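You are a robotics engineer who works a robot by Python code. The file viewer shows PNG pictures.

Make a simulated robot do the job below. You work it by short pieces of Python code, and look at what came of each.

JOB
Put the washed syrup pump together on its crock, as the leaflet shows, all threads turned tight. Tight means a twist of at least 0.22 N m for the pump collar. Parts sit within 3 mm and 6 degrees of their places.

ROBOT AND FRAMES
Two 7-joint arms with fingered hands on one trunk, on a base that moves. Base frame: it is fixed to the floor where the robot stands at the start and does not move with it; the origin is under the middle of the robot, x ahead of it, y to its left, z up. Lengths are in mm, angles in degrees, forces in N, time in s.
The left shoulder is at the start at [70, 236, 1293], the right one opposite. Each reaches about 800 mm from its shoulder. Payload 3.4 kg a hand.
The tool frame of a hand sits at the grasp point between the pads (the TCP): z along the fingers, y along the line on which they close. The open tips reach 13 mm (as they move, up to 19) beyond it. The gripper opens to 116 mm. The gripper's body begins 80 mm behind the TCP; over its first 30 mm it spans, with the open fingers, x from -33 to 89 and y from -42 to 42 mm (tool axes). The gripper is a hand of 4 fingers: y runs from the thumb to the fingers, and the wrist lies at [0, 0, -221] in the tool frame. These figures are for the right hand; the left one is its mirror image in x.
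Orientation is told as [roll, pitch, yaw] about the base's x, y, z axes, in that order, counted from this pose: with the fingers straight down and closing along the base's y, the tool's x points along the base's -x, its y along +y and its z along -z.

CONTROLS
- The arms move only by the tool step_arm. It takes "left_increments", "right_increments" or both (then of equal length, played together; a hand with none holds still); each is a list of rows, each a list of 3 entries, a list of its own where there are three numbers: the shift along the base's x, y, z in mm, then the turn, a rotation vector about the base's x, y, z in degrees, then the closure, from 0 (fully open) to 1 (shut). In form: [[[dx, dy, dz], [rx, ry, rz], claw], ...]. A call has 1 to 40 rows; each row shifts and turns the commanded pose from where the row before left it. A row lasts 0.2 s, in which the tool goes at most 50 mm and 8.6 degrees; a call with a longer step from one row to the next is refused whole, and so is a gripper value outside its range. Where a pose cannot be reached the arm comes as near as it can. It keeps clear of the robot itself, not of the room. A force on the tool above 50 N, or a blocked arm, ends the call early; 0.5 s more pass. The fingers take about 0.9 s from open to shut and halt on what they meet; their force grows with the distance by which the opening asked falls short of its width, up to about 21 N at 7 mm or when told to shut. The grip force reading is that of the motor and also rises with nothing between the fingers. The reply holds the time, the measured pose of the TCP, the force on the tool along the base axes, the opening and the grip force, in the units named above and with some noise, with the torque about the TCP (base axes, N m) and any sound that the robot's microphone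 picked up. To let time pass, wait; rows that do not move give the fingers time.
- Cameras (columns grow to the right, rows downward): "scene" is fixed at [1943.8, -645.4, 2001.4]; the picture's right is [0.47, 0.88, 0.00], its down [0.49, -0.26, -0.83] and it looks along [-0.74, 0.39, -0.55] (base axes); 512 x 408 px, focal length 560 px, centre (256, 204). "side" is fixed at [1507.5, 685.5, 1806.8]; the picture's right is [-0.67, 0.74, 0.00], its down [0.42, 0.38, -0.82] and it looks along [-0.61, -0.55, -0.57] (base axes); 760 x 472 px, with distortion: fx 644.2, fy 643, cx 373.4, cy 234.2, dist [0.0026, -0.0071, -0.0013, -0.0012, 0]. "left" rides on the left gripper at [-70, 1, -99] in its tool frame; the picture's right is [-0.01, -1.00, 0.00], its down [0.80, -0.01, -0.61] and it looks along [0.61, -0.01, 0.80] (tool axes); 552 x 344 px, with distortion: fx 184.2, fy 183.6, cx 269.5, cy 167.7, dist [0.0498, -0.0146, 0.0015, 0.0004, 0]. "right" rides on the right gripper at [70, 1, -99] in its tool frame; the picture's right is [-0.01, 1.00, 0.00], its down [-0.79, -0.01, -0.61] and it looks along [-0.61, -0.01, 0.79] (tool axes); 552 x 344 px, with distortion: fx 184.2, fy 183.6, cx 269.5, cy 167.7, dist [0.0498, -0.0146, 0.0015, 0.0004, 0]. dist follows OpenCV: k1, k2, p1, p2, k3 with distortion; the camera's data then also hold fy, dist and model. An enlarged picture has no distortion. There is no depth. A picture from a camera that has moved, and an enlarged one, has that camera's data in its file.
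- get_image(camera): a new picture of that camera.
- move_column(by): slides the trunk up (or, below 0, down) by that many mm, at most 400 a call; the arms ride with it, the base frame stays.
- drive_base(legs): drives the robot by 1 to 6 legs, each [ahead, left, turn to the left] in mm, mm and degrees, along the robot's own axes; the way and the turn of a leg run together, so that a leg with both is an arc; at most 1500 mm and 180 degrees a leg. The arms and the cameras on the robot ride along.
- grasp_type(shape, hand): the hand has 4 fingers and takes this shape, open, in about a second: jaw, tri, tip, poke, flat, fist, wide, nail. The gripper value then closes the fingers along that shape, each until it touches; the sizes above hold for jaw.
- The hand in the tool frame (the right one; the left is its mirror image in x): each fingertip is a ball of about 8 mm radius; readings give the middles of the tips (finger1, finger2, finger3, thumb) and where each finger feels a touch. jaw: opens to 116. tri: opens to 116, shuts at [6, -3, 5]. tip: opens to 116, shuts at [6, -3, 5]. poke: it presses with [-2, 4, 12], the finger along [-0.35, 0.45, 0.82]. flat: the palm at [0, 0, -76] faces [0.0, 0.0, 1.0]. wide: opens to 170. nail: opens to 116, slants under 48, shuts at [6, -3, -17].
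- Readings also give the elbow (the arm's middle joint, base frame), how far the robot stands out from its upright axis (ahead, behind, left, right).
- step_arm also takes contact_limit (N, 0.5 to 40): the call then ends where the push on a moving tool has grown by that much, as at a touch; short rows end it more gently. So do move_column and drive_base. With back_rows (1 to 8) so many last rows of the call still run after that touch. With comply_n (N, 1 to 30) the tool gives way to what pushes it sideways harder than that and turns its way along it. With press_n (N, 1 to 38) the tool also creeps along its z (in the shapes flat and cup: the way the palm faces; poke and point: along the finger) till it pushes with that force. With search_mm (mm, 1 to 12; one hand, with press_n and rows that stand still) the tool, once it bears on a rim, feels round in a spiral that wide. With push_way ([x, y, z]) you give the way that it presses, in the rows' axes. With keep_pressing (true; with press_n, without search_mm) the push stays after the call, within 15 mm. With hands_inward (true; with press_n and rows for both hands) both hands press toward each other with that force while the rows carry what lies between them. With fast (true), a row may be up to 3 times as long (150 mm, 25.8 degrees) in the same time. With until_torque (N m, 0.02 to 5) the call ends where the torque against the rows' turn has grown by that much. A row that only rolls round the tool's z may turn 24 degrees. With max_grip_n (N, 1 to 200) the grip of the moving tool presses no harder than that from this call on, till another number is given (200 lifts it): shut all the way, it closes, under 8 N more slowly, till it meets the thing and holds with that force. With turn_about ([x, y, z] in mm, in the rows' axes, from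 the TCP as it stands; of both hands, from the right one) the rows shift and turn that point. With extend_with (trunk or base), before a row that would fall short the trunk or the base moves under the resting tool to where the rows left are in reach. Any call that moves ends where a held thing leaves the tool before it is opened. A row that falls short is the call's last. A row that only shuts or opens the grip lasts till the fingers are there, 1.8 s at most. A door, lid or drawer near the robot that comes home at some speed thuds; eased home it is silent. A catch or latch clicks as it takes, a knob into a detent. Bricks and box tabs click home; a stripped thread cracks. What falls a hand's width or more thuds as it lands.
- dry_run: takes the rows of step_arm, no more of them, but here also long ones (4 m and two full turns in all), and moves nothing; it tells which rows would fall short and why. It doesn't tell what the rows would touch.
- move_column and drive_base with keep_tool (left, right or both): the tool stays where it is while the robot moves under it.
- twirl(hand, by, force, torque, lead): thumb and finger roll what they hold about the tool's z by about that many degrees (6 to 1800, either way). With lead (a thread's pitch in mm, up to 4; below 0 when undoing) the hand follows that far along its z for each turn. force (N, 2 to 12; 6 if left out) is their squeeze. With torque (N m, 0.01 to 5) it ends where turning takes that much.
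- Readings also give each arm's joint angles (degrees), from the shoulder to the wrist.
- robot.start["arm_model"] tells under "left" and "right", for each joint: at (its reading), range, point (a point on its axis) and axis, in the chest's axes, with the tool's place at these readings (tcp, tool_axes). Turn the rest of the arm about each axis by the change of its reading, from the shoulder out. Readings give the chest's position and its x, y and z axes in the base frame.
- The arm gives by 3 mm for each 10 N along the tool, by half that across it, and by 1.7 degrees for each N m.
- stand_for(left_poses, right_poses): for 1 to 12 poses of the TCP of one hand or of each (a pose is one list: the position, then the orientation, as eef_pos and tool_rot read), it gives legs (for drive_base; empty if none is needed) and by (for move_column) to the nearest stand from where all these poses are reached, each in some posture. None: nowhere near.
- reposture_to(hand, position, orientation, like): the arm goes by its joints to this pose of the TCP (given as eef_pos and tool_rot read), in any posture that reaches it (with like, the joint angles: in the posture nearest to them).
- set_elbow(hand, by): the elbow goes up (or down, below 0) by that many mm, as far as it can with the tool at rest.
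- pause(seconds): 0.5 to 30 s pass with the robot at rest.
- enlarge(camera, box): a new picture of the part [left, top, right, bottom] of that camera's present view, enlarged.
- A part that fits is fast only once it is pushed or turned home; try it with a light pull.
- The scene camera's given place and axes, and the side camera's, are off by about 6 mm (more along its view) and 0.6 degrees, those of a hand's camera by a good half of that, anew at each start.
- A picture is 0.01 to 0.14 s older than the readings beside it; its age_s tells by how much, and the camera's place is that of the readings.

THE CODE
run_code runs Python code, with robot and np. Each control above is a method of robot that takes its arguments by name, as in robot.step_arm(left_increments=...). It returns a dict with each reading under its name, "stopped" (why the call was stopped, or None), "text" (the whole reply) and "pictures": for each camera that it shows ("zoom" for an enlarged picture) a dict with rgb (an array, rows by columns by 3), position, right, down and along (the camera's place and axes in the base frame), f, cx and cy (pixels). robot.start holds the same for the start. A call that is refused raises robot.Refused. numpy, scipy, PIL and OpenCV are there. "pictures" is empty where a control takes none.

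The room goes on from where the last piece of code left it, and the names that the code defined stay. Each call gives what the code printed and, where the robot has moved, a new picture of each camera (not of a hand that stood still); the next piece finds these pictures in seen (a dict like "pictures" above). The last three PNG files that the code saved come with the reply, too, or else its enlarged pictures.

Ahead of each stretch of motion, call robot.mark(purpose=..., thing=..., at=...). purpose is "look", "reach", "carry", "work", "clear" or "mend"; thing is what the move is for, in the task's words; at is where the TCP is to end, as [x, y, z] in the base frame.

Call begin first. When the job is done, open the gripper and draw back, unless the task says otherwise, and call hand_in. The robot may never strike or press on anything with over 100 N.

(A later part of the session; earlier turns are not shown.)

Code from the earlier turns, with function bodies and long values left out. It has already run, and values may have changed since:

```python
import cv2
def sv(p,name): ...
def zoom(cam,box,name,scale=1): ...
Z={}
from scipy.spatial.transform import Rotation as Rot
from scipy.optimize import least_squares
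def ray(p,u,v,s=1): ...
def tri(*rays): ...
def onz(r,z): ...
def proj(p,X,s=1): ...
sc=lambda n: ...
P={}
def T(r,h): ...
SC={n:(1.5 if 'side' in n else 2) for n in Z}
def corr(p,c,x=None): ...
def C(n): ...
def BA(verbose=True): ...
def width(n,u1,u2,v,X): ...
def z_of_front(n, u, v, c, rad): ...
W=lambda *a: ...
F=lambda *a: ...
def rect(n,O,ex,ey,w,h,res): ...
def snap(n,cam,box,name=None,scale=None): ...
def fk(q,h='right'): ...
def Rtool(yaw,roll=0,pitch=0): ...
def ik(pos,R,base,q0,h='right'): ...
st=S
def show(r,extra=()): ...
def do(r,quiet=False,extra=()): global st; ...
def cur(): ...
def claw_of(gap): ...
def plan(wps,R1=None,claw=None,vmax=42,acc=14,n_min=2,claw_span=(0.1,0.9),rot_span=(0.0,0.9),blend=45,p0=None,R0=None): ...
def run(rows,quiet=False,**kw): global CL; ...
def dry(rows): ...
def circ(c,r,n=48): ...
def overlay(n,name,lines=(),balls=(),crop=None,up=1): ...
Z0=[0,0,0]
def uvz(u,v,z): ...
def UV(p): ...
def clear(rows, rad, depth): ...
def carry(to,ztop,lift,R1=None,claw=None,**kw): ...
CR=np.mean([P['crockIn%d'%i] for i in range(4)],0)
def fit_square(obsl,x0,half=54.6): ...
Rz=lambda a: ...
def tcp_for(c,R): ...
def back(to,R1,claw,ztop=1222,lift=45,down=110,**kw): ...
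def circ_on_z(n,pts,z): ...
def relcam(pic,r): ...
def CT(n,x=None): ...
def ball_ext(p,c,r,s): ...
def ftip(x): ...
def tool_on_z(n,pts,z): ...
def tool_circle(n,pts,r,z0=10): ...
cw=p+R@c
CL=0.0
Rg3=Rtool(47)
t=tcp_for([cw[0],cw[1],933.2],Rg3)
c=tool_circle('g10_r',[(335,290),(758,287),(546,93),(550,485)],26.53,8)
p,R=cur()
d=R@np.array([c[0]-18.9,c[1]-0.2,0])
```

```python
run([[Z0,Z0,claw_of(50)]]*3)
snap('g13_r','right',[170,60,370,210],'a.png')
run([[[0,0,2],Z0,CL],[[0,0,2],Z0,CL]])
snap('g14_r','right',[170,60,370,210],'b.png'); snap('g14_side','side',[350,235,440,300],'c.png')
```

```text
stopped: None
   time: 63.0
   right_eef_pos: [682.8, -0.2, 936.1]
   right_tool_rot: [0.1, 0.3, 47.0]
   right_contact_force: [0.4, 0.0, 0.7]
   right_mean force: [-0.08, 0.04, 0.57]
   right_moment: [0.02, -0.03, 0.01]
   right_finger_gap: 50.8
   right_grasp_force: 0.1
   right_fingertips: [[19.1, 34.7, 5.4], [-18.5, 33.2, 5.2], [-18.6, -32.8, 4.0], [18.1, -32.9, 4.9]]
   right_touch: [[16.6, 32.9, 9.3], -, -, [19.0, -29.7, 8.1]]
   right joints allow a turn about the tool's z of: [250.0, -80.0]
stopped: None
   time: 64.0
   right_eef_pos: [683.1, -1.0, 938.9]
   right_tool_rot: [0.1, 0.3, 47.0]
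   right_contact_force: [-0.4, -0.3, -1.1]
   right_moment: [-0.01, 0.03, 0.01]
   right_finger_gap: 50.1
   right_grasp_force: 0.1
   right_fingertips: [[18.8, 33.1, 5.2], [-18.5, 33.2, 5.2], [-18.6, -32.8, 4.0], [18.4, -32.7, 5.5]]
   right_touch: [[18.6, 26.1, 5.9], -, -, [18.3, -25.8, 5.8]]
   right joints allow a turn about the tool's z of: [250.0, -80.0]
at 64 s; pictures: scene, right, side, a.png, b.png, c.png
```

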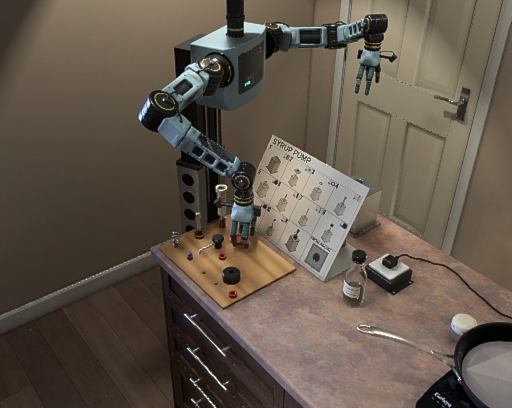

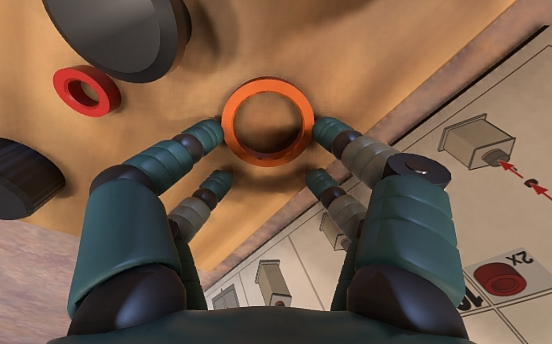

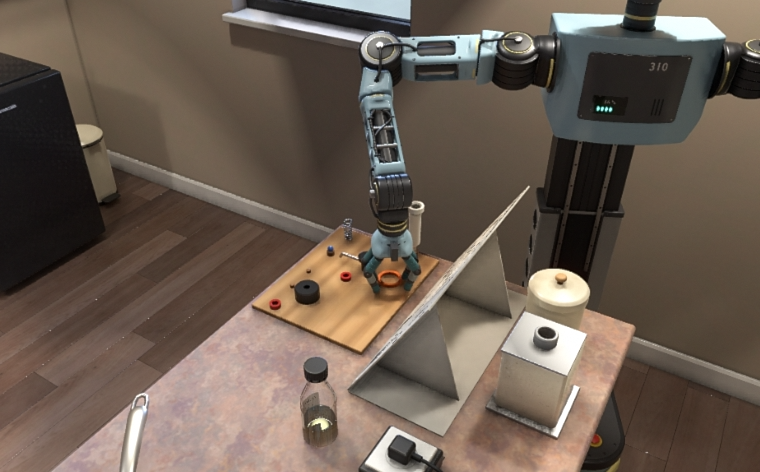

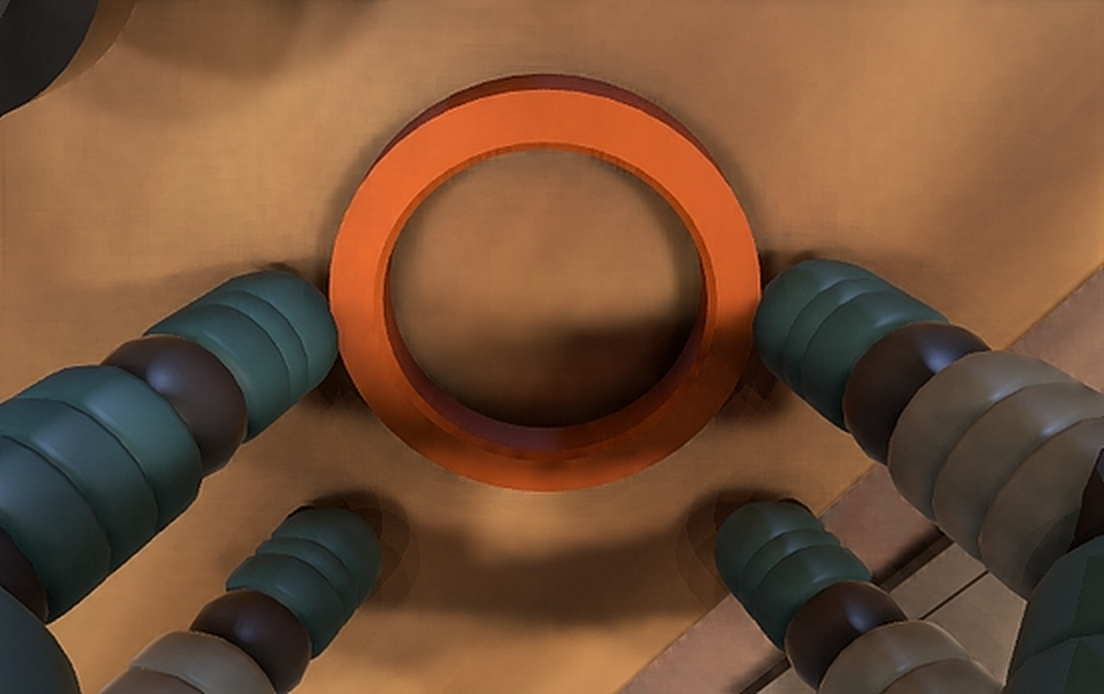

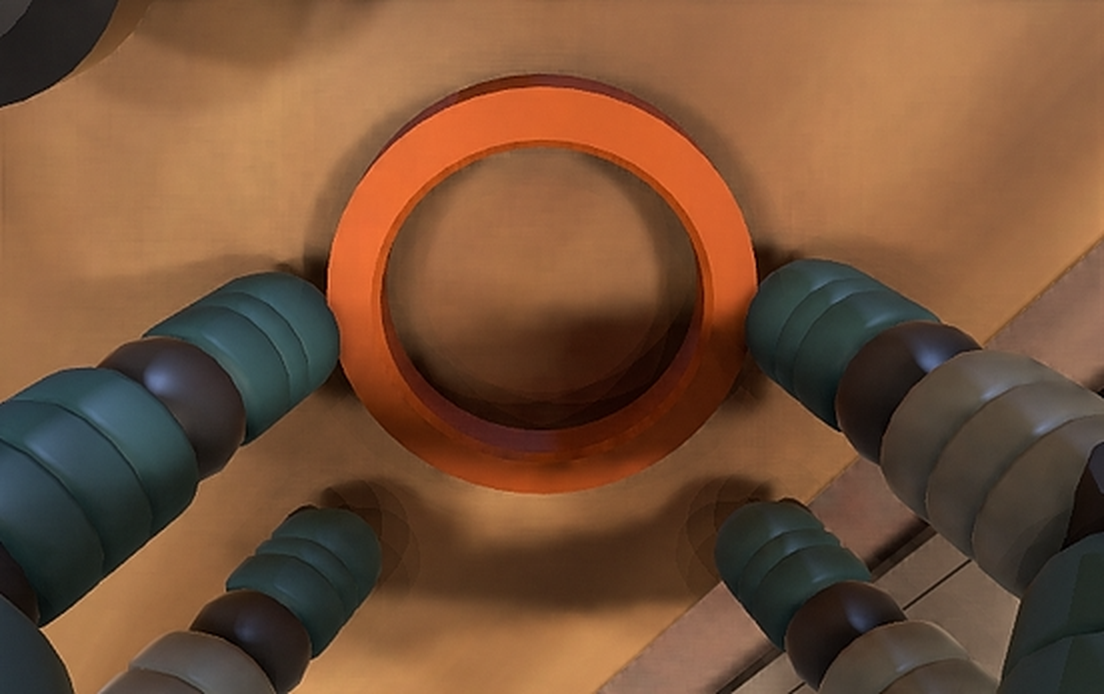

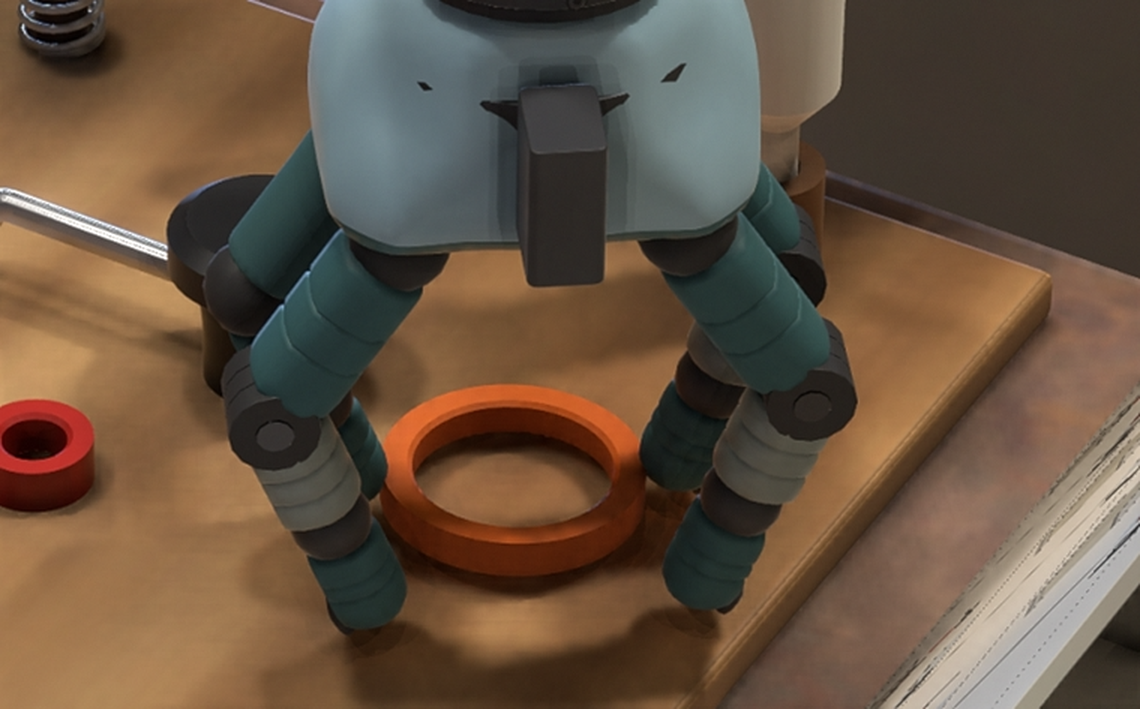

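```python
robot.mark(purpose='carry',thing='gasket',at=list(tcp_for([CR[0],CR[1],1061],Rg3)))
run([[[0,0,4],Z0,CL],[[0,0,8],Z0,CL],[[0,0,8],Z0,CL],[[0,0,4],Z0,CL]])
snap('g15_r','right',[170,60,370,210],'a.png'); snap('g15_side','side',[350,230,440,295],'b.png')
def edge_pts(n,mask):
    cs,_=cv2.findContours(mask.astype(np.uint8),cv2.RETR_LIST,cv2.CHAIN_APPROX_NONE); return cs
for n in ['g13_r','g14_r','g15_r']:
    im=Z[n]['rgb'].astype(int); m=(im[...,0]-im[...,1]>60)&(im[...,0]>1.9*im[...,1])
    col=m[:,272]; idx=np.where(np.diff(col.astype(int))!=0)[0]; row=m[125]; print(n,idx,np.where(np.diff(row.astype(int))!=0)[0])
```

```text
stopped: None
   time: 65.5
   right_eef_pos: [683.0, -0.4, 964.0]
   right_tool_rot: [-0.1, 0.1, 47.1]
   right_contact_force: [-0.8, -0.2, -0.5]
   right_moment: [0.01, 0.01, -0.02]
   right_finger_gap: 49.5
   right_grasp_force: 0.1
   right_fingertips: [[18.8, 33.1, 5.2], [-18.5, 33.2, 5.2], [-18.6, -32.8, 4.0], [18.2, -33.4, 5.9]]
   right_touch: [[19.6, 26.0, 5.3], -, -, [18.3, -26.0, 6.7]]
   right joints allow a turn about the tool's z of: [250.0, -80.0]
g13_r [ 41  73 226 230 233 245] [165 166 167 195 348 378]
g14_r [ 40  73 226 246] [166 194 346 376]
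g15_r [ 36  72 223 245] [170 198 350 379]
at 66 s; pictures: scene, right, side, a.png, b.png
```

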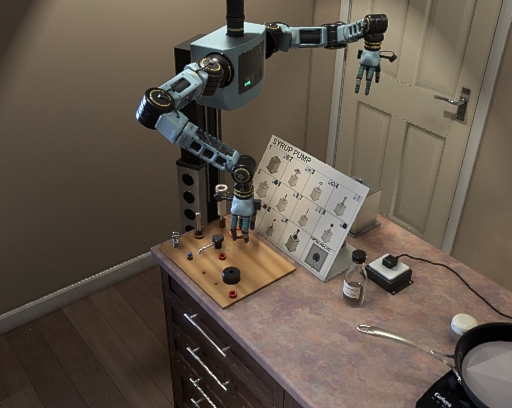

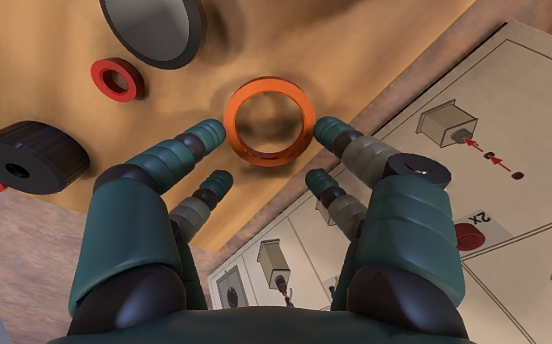

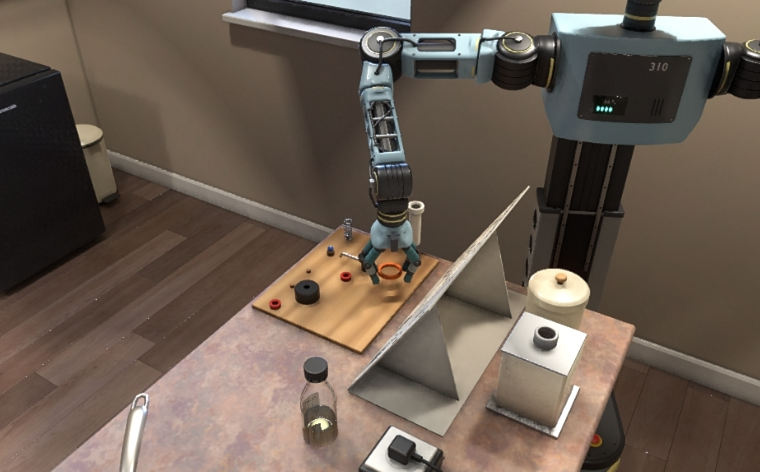

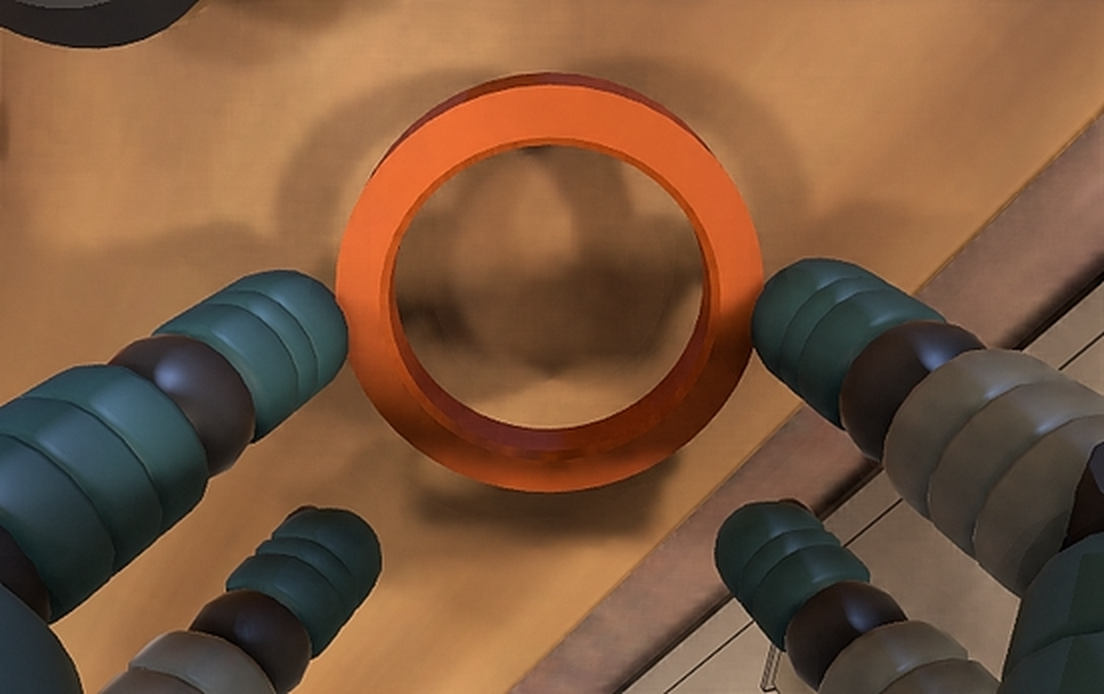

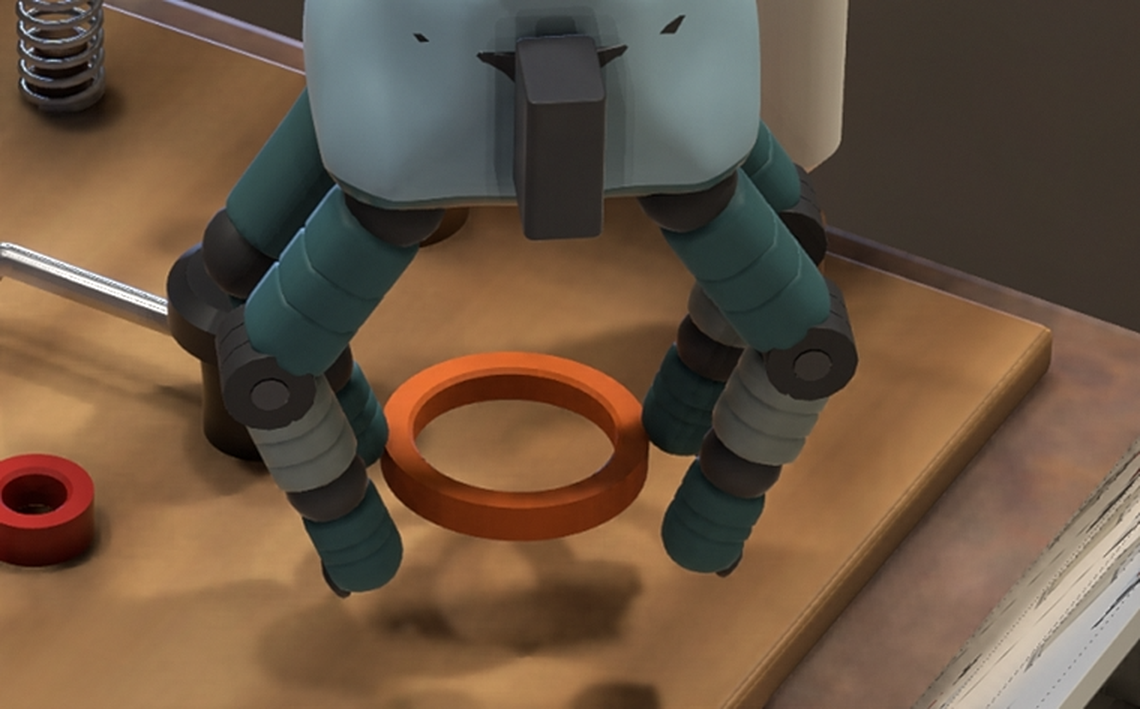

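```python
from scipy.ndimage import map_coordinates, gaussian_filter
def circ3(x,r,a):
    return x[:3]+Rot.from_euler('xy',x[3:5],degrees=True).apply(np.stack([r*np.cos(a),r*np.sin(a),0*a],1))
def edges(n,p,x,r,a,w):
    im=gaussian_filter(Z[n]['rgb'].astype(float),(.7,.7,0))
    uv=proj(p,circ3(x,r,a)); nv=proj(p,circ3(x,r+.2,a))-uv; tv=proj(p,circ3(x,r,a+.01))-uv; nn=np.stack([tv[:,1],-tv[:,0]],1); nn/=np.linalg.norm(nn,axis=1)[:,None]; nn*=np.sign((nn*nv).sum(1))[:,None]
    s=np.arange(-w,w+.01,.25); q=uv[:,None]+s[None,:,None]*nn[:,None]
    val=np.stack([map_coordinates(im[...,k],[q[...,1],q[...,0]],order=1,mode='nearest') for k in range(3)],-1)
    g=np.linalg.norm(val[:,2:]-val[:,:-2],axis=-1); i=g.argmax(1); gm=g.max(1)
    wgt=np.clip(g-gm[:,None]*.7,0,None)*(np.abs(np.arange(g.shape[1])[None]-i[:,None])<6); so=(wgt*s[1:-1]).sum(1)/(wgt.sum(1)+1e-9)
    return uv+so[:,None]*nn,nn,gm
def fitc(views,x0,r,free=(0,1,2,3,4),w=(4,2.5,2),tilt_sig=10,free_r=False):
    # views: (picture name, camera dict, angles in degrees)
    x=np.array(x0,float); free=list(free)
    for wi in w:
        E=[(p,np.radians(a))+edges(n,p,x,r,np.radians(a),wi) for n,p,a in views]
        def f(y):
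            xx=x.copy(); xx[free]=y[:len(free)]; rr=y[-1] if free_r else r
            return np.concatenate([((proj(p,circ3(xx,rr,a))-e)*nn).sum(1)*np.minimum(1,gm/6) for p,a,e,nn,gm in E]+[(xx[3:5]-np.array(x0)[3:5])/tilt_sig])
        s=least_squares(f,np.r_[x[free],r] if free_r else x[free],loss='cauchy',f_scale=.4); x[free]=s.x[:len(free)]
        if free_r: r=s.x[-1]
    return x,round(float(r),2),round(float(np.median(np.abs(s.fun))),2)
aa=np.r_[np.arange(-75,76,3),np.arange(115,246,3)]
snap('g16_r','right',[170,60,370,210])
for n in ['g12_r','g13_r','g14_r','g15_r','g16_r']:
    x,r,e=fitc([(n,CT(n),aa)],[18.5,0,7,0,0],26.53); print(n,np.round(x,2).tolist(),e)
```

```text
g12_r [19.03, 0.03, 6.62, 0.31, -0.44] 0.07
g13_r [19.06, 0.24, 6.68, 0.32, -0.5] 0.09
g14_r [19.09, -0.02, 6.94, 1.51, -2.39] 0.1
g15_r [19.12, 0.89, 7.57, 1.52, -2.78] 0.09
g16_r [19.11, 0.89, 7.58, 1.53, -2.78] 0.09
at 66 s; pictures: 154_zoom.png
```

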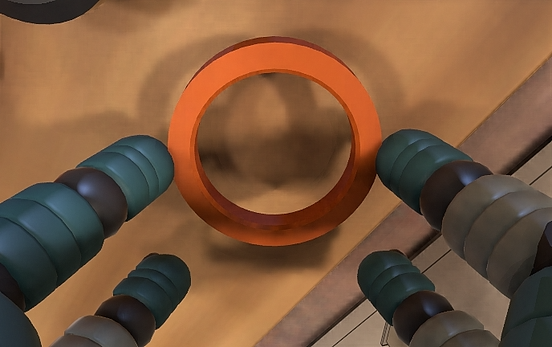

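```python
do(robot.pause(seconds=1.0))
snap('g17_r','right',[170,60,370,210])
for n in ['g17_r']:
    x,r,e=fitc([(n,CT(n),aa)],[19,0.8,7.6,1.5,-2.7],26.53); print(n,np.round(x,2).tolist(),e)
```

```text
stopped: None
   time: 66.7
   right_eef_pos: [682.9, -0.6, 963.9]
   right_tool_rot: [0.0, 0.2, 47.0]
   right_contact_force: [0.3, 0.0, -0.6]
   right_mean force: [0.08, -0.15, -0.12]
   right_moment: [-0.01, -0.02, -0.01]
   right_finger_gap: 50.5
   right_grasp_force: 0.2
   right_fingertips: [[18.8, 33.1, 5.2], [-18.5, 33.2, 5.2], [-18.6, -32.8, 4.0], [18.1, -33.8, 5.3]]
   right_touch: [[18.7, 25.8, 6.0], -, -, [18.7, -26.5, 6.3]]
g17_r [18.99, -0.47, 7.39, 0.1, -2.88] 0.12
at 67 s; pictures: scene, side, 156_zoom.png
```

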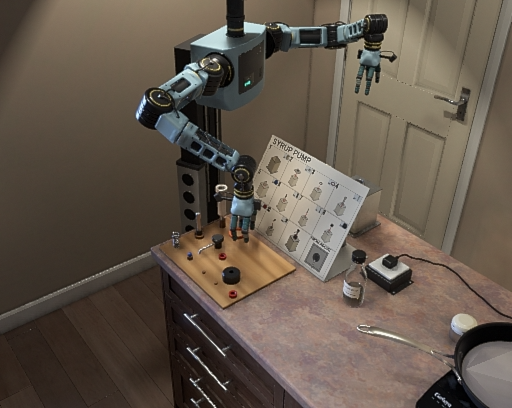

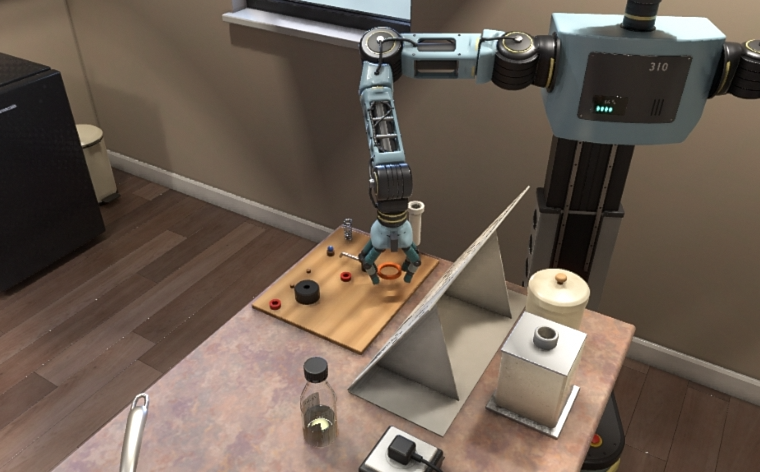

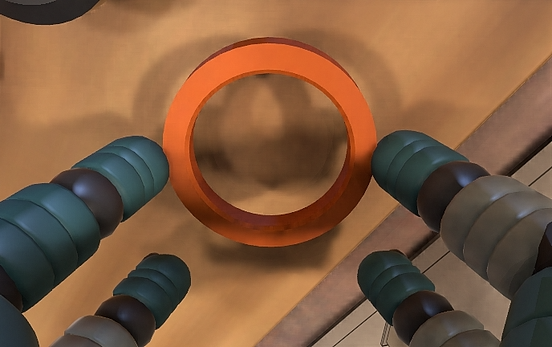

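```python
NK=np.mean([onz(ray(C('g1c_side'),*uv,1.5),1051.8) for uv in [(372,168),(863,346),(708,673),(187,468)]],0); print(NK, onz(ray(C('g1c_side'),544,339,1.5),1072))
t=np.array([NK[0],NK[1],1088])-Rg3@np.array([19,0,7.4])
rows=carry(t,1228,70,Rg3,vmax=42,acc=12); dry(rows); print(clear(rows,62,16))
run(rows)
snap('g18_r','right',[170,40,370,190],'a.png'); snap('g18_side','side',[495,290,605,360],'b.png'); snap('g18_scene','scene',[320,150,405,218],'c.png')
```

```text
[ 742.1  383.5 1051.8] [ 743.2  383.9 1072. ]
19 every row is in reach
right fingertips at the last pose, as now bent (base frame): [[718.0, 406.0, 1089.0], [744.0, 434.0, 1090.0], [792.0, 389.0, 1091.0], [768.0, 361.0, 1090.0]]
27.8
stopped: None
   time: 71.9
   right_eef_pos: [756.1, 397.0, 1093.8]
   right_tool_rot: [-0.1, -0.1, 47.0]
   right_contact_force: [0.4, 0.3, 0.8]
   right_moment: [0.03, -0.02, -0.02]
   right_finger_gap: 50.3
   right_grasp_force: 0.0
   right_fingertips: [[18.8, 33.1, 5.2], [-18.5, 33.2, 5.2], [-18.6, -32.8, 4.0], [19.7, -32.3, 4.8]]
   right joints allow a turn about the tool's z of: [240.0, -100.0]
at 72 s; pictures: scene, right, side, a.png, b.png, c.png
```

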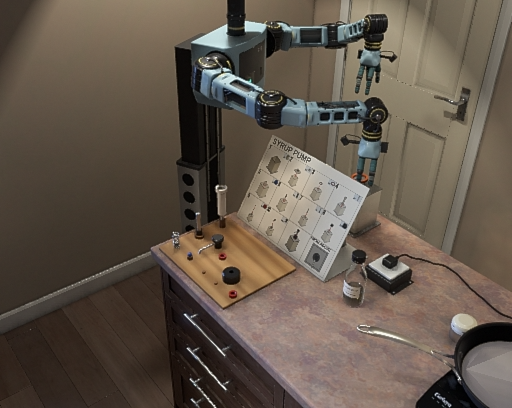

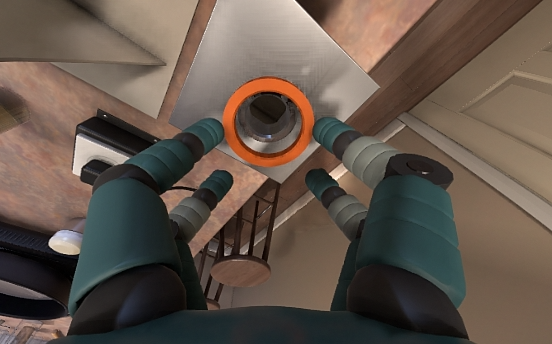

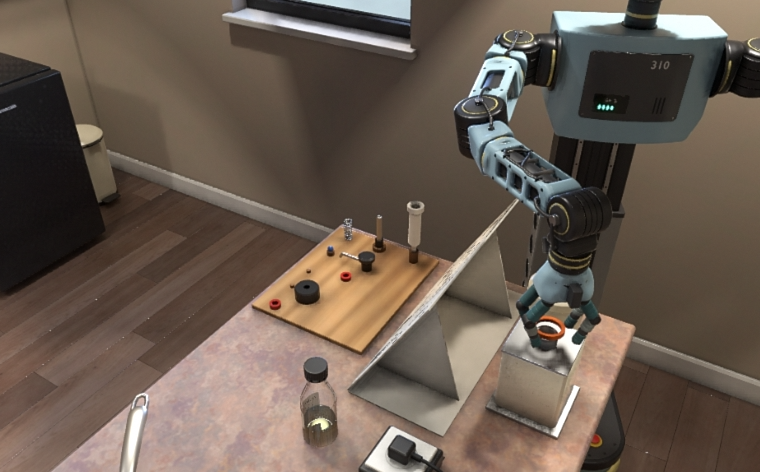

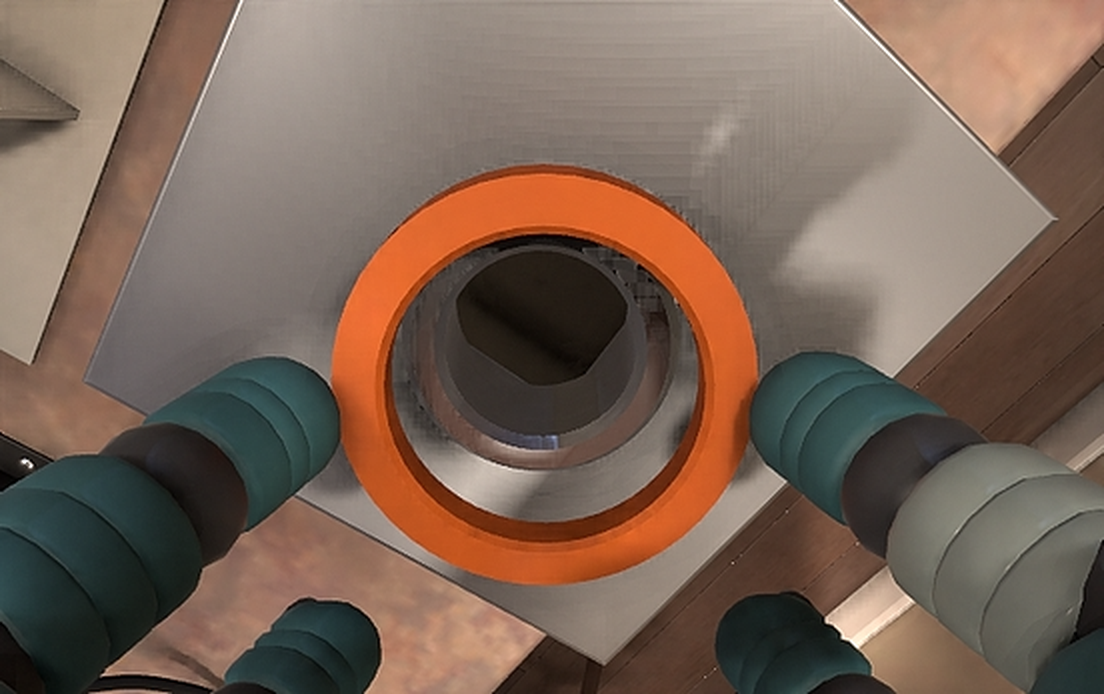

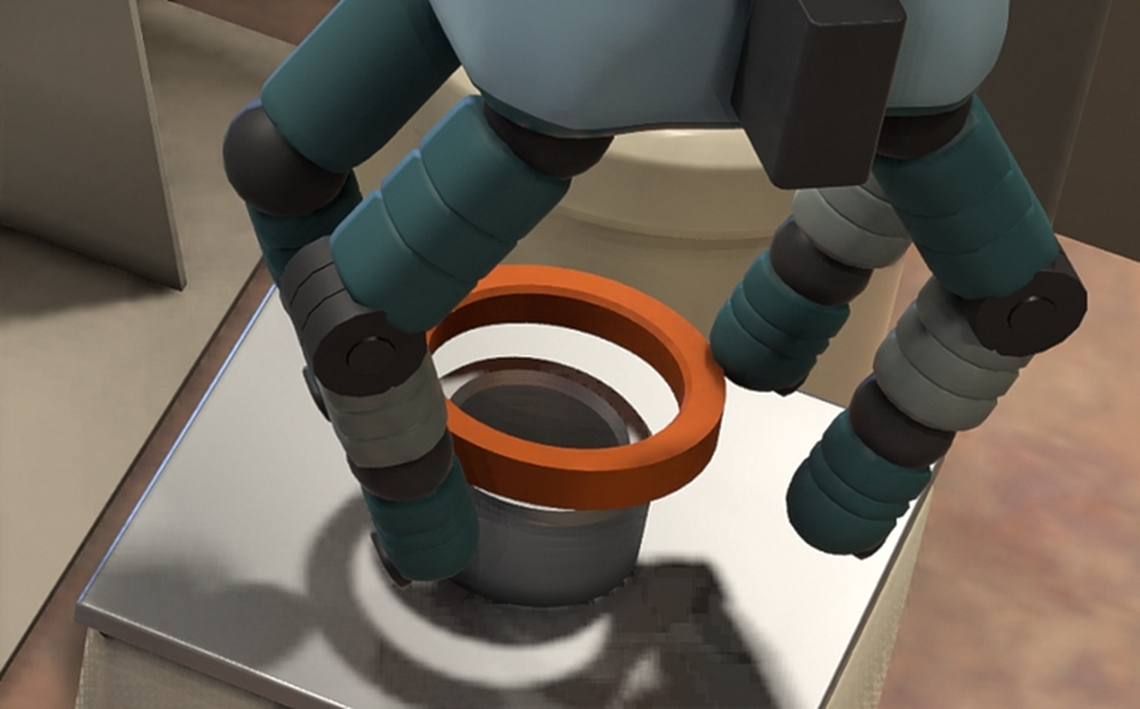

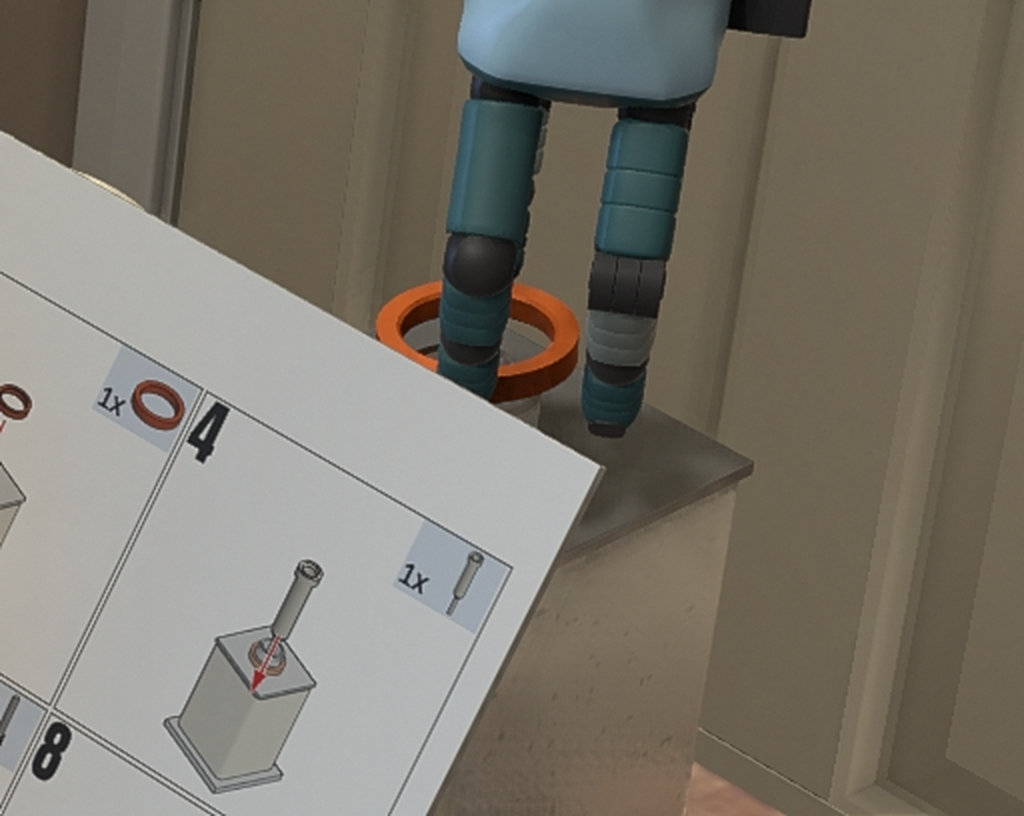

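```python
def lid_in_tool(n,ob,half=54.8):
    p,R=cur(); pc=CT(n); sq=np.array([[-1,-1,0],[-1,1,0],[1,1,0],[1,-1,0]])*half
    def f(x):
        X=(x[:3]+Rz(x[3]).apply(sq))@R
        return np.concatenate([proj(pc,X[i],SC[n])[0]-(u,v) for i,u,v in ob])
    s=least_squares(f,np.r_[NK-p,10.7]); return s.x,s.fun
xl,e=lid_in_tool('g18_r',[(1,1058,218),(2,604,664),(3,86,383)]); p,R=cur(); print(xl,e,p+xl[:3])
x,r,e=fitc([('g18_r',CT('g18_r'),aa)],[19,0.3,8,1,-5],26.53); print(x,e); gw=R@x[:3]; print(gw, p+gw)
xs,r,e=fitc([('g18_side',C('g18_side'),np.arange(0,360,4)),('g18_scene',C('g18_scene'),np.arange(0,360,4))],np.r_[p+gw,3,3],26.53,w=(5,3,2)); print(xs,e)
overlay('g18_side','b.png',[circ3(xs,26.53,np.linspace(0,6.3,60)),circ([NK[0],NK[1],1072],14.7)])
```

```text
[-12.6 -14.6 -43.5  10.9] [-0.5  0.5  1.6 -0.3 -0.8 -0.3] [ 743.5  382.4 1050.3]
[19.   0.2  8.4  0.3 -4.8] 0.07
[-13.  -13.8  -8.4] [ 743.1  383.2 1085.4]
[ 742.1  384.  1086.5    3.6   -2.4] 0.28
at 72 s; pictures: b.png
```

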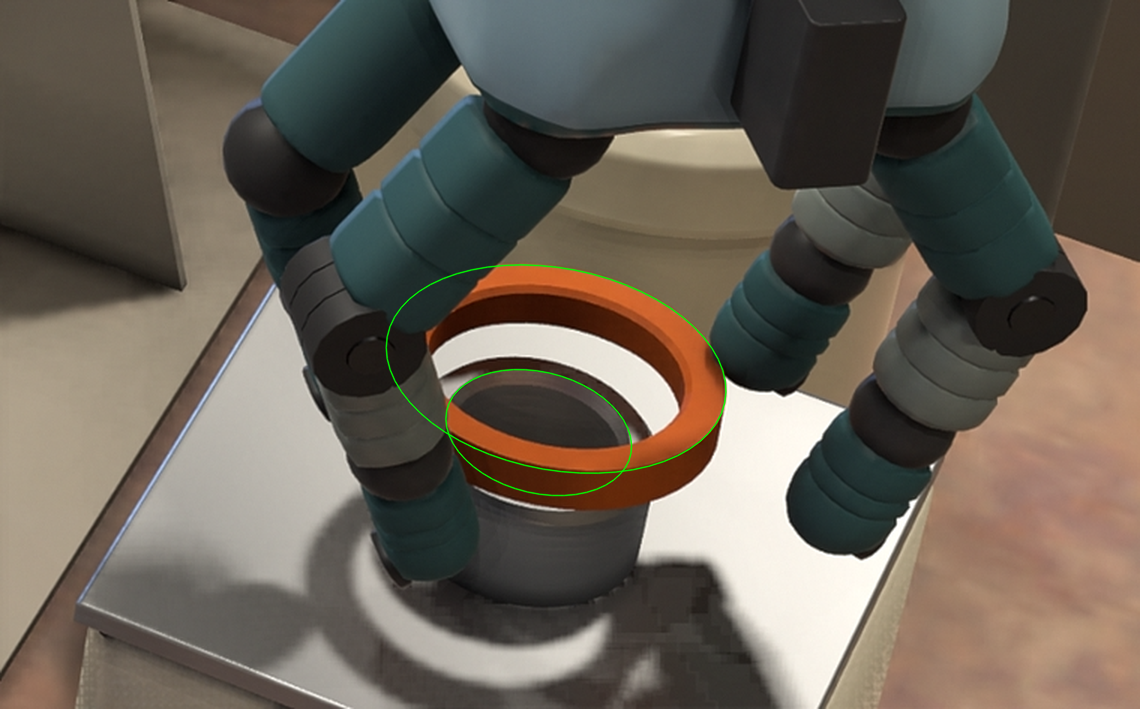

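```python
rows=[[[0.4,-0.6,-3],Z0,CL]]+[[[0,0,-3.5],Z0,CL]]*2+[[[0,0,-4],Z0,CL]]*4+[[[0,0,-1.5],Z0,CL]]
run(rows,contact_limit=3)
snap('g19_r','right',[170,40,370,190],'a.png'); snap('g19_side','side',[495,300,605,370],'b.png')
```

```text
stopped: None
   time: 74.1
   right_eef_pos: [755.7, 398.1, 1067.4]
   right_tool_rot: [-0.1, 0.0, 47.0]
   right_contact_force: [0.2, 0.4, 0.5]
   right_moment: [0.01, 0.0, -0.02]
   right_finger_gap: 50.3
   right_grasp_force: 0.1
   right_fingertips: [[18.8, 33.1, 5.2], [-18.5, 33.2, 5.2], [-18.6, -32.8, 4.0], [19.7, -32.3, 4.8]]
   right joints allow a turn about the tool's z of: [250.0, -100.0]
at 74 s; pictures: scene, right, side, a.png, b.png
```

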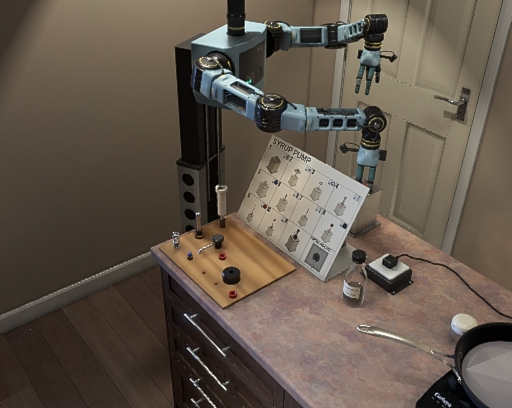

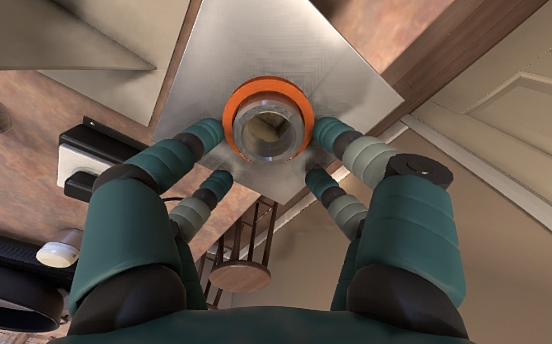

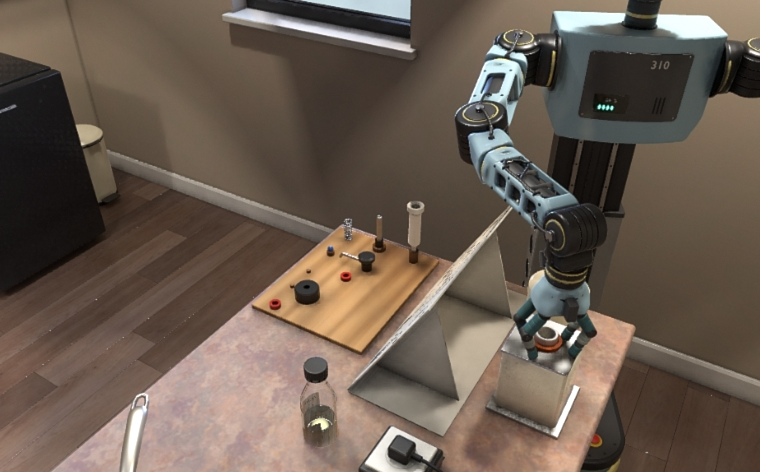

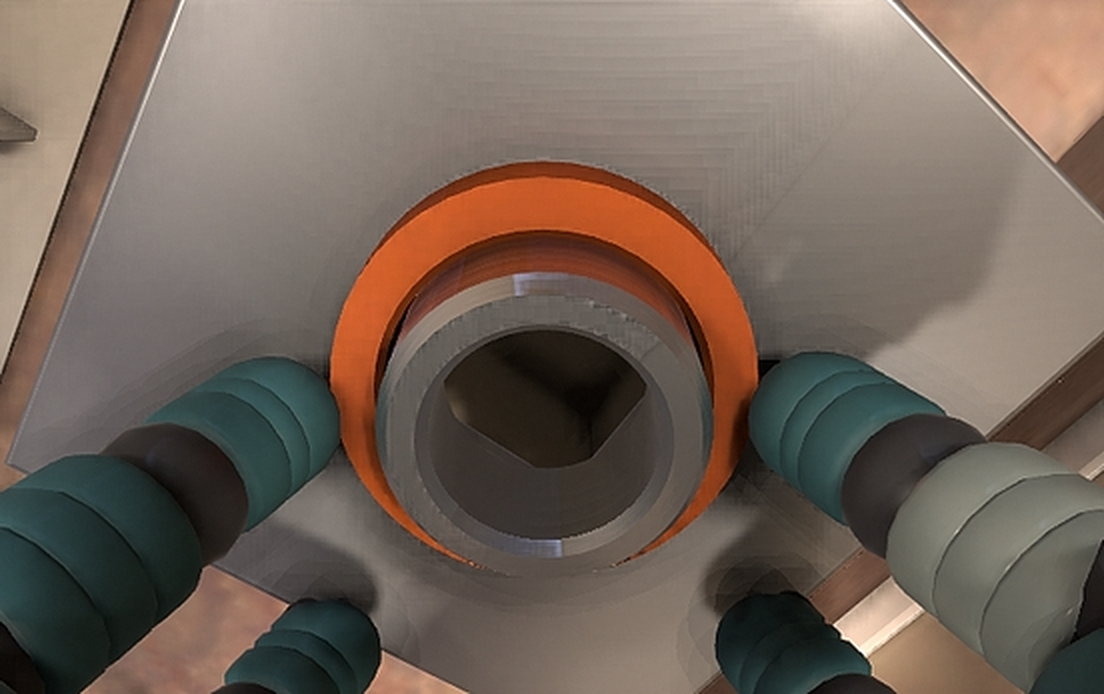

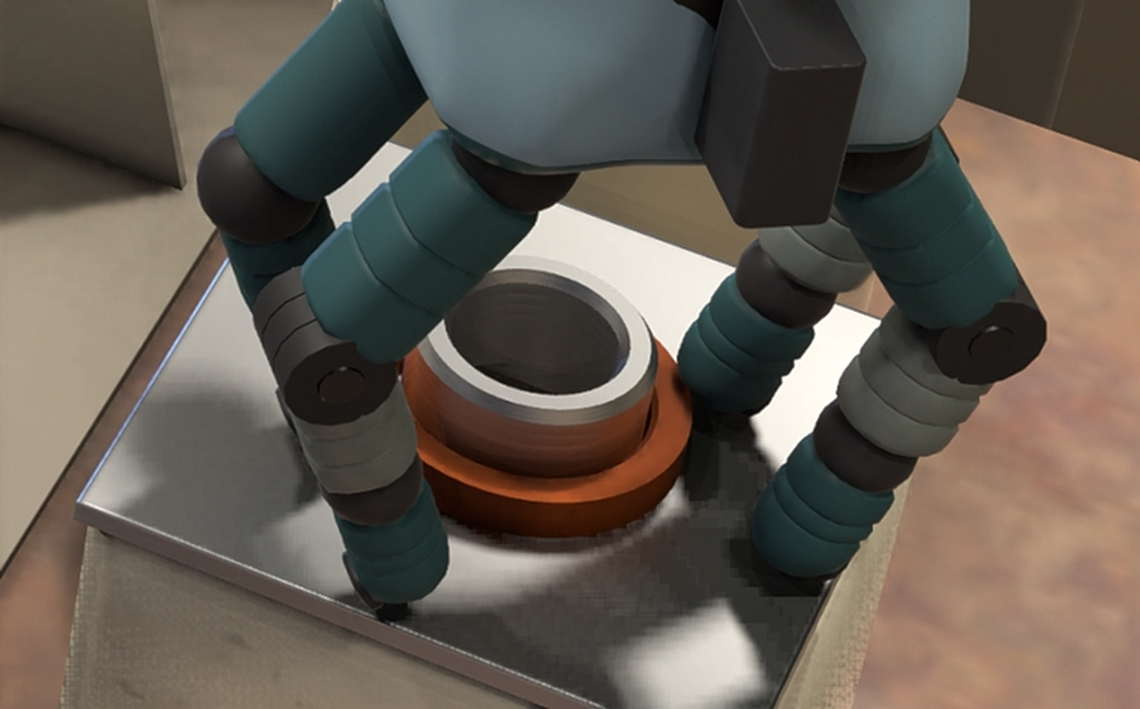

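```python
x,r,e=fitc([('g19_r',CT('g19_r'),np.arange(0,360,4))],[19,0,-4,0,0],14.6,free=(0,1,2),w=(6,3,2)); p,R=cur(); print(x,e,p+R@x[:3])
robot.mark(purpose='clear',thing='gasket',at=list(p))
run([[Z0,Z0,claw_of(62)]],True)
cy=P['cyl_top']; Rc=Rtool(47); t=np.array([cy[0],cy[1],1098])
rows=back(t,Rc,claw_of(44),ztop=1225,down=70,claw_span=(.2,.7)); dry(rows+[[[0,0,-42],Z0,.9]]); print(clear(rows,62,15))
robot.mark(purpose='reach',thing='pump cylinder',at=[cy[0],cy[1],1056])
run(rows); print(st['right_joint angles'])
snap('c1_r','right',[170,40,370,230],'a.png'); snap('c1_side','side',[360,170,470,270],'b.png'); snap('c1c_side','side',[495,300,605,370],'c.png')
```

```text
[18.9  0.1 -3.8  0.   0. ] 0.42 [ 742.7  384.4 1071.2]
20 every row is in reach
right fingertips at the last pose, as now bent (base frame): [[535.0, -11.0, 1051.0], [562.0, 16.0, 1051.0], [618.0, -36.0, 1052.0], [592.0, -64.0, 1051.0]]
31.2
stopped: None
   time: 79.0
   right_eef_pos: [576.3, -24.9, 1099.3]
   right_tool_rot: [-0.1, -0.1, 47.0]
   right_contact_force: [-0.3, 0.7, -1.2]
   right_moment: [0.01, 0.0, -0.02]
   right_finger_gap: 44.2
   right_grasp_force: 0.0
   right_fingertips: [[19.0, 29.4, 4.2], [-18.7, 30.1, 4.6], [-19.6, -30.2, 5.1], [18.0, -29.7, 5.2]]
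   right joints allow a turn about the tool's z of: [260.0, -80.0]
[81.6, 128.0, -90.2, 142.3, 87.7, -81.6, -87.1]
at 79 s; pictures: scene, right, side, a.png, b.png, c.png
```

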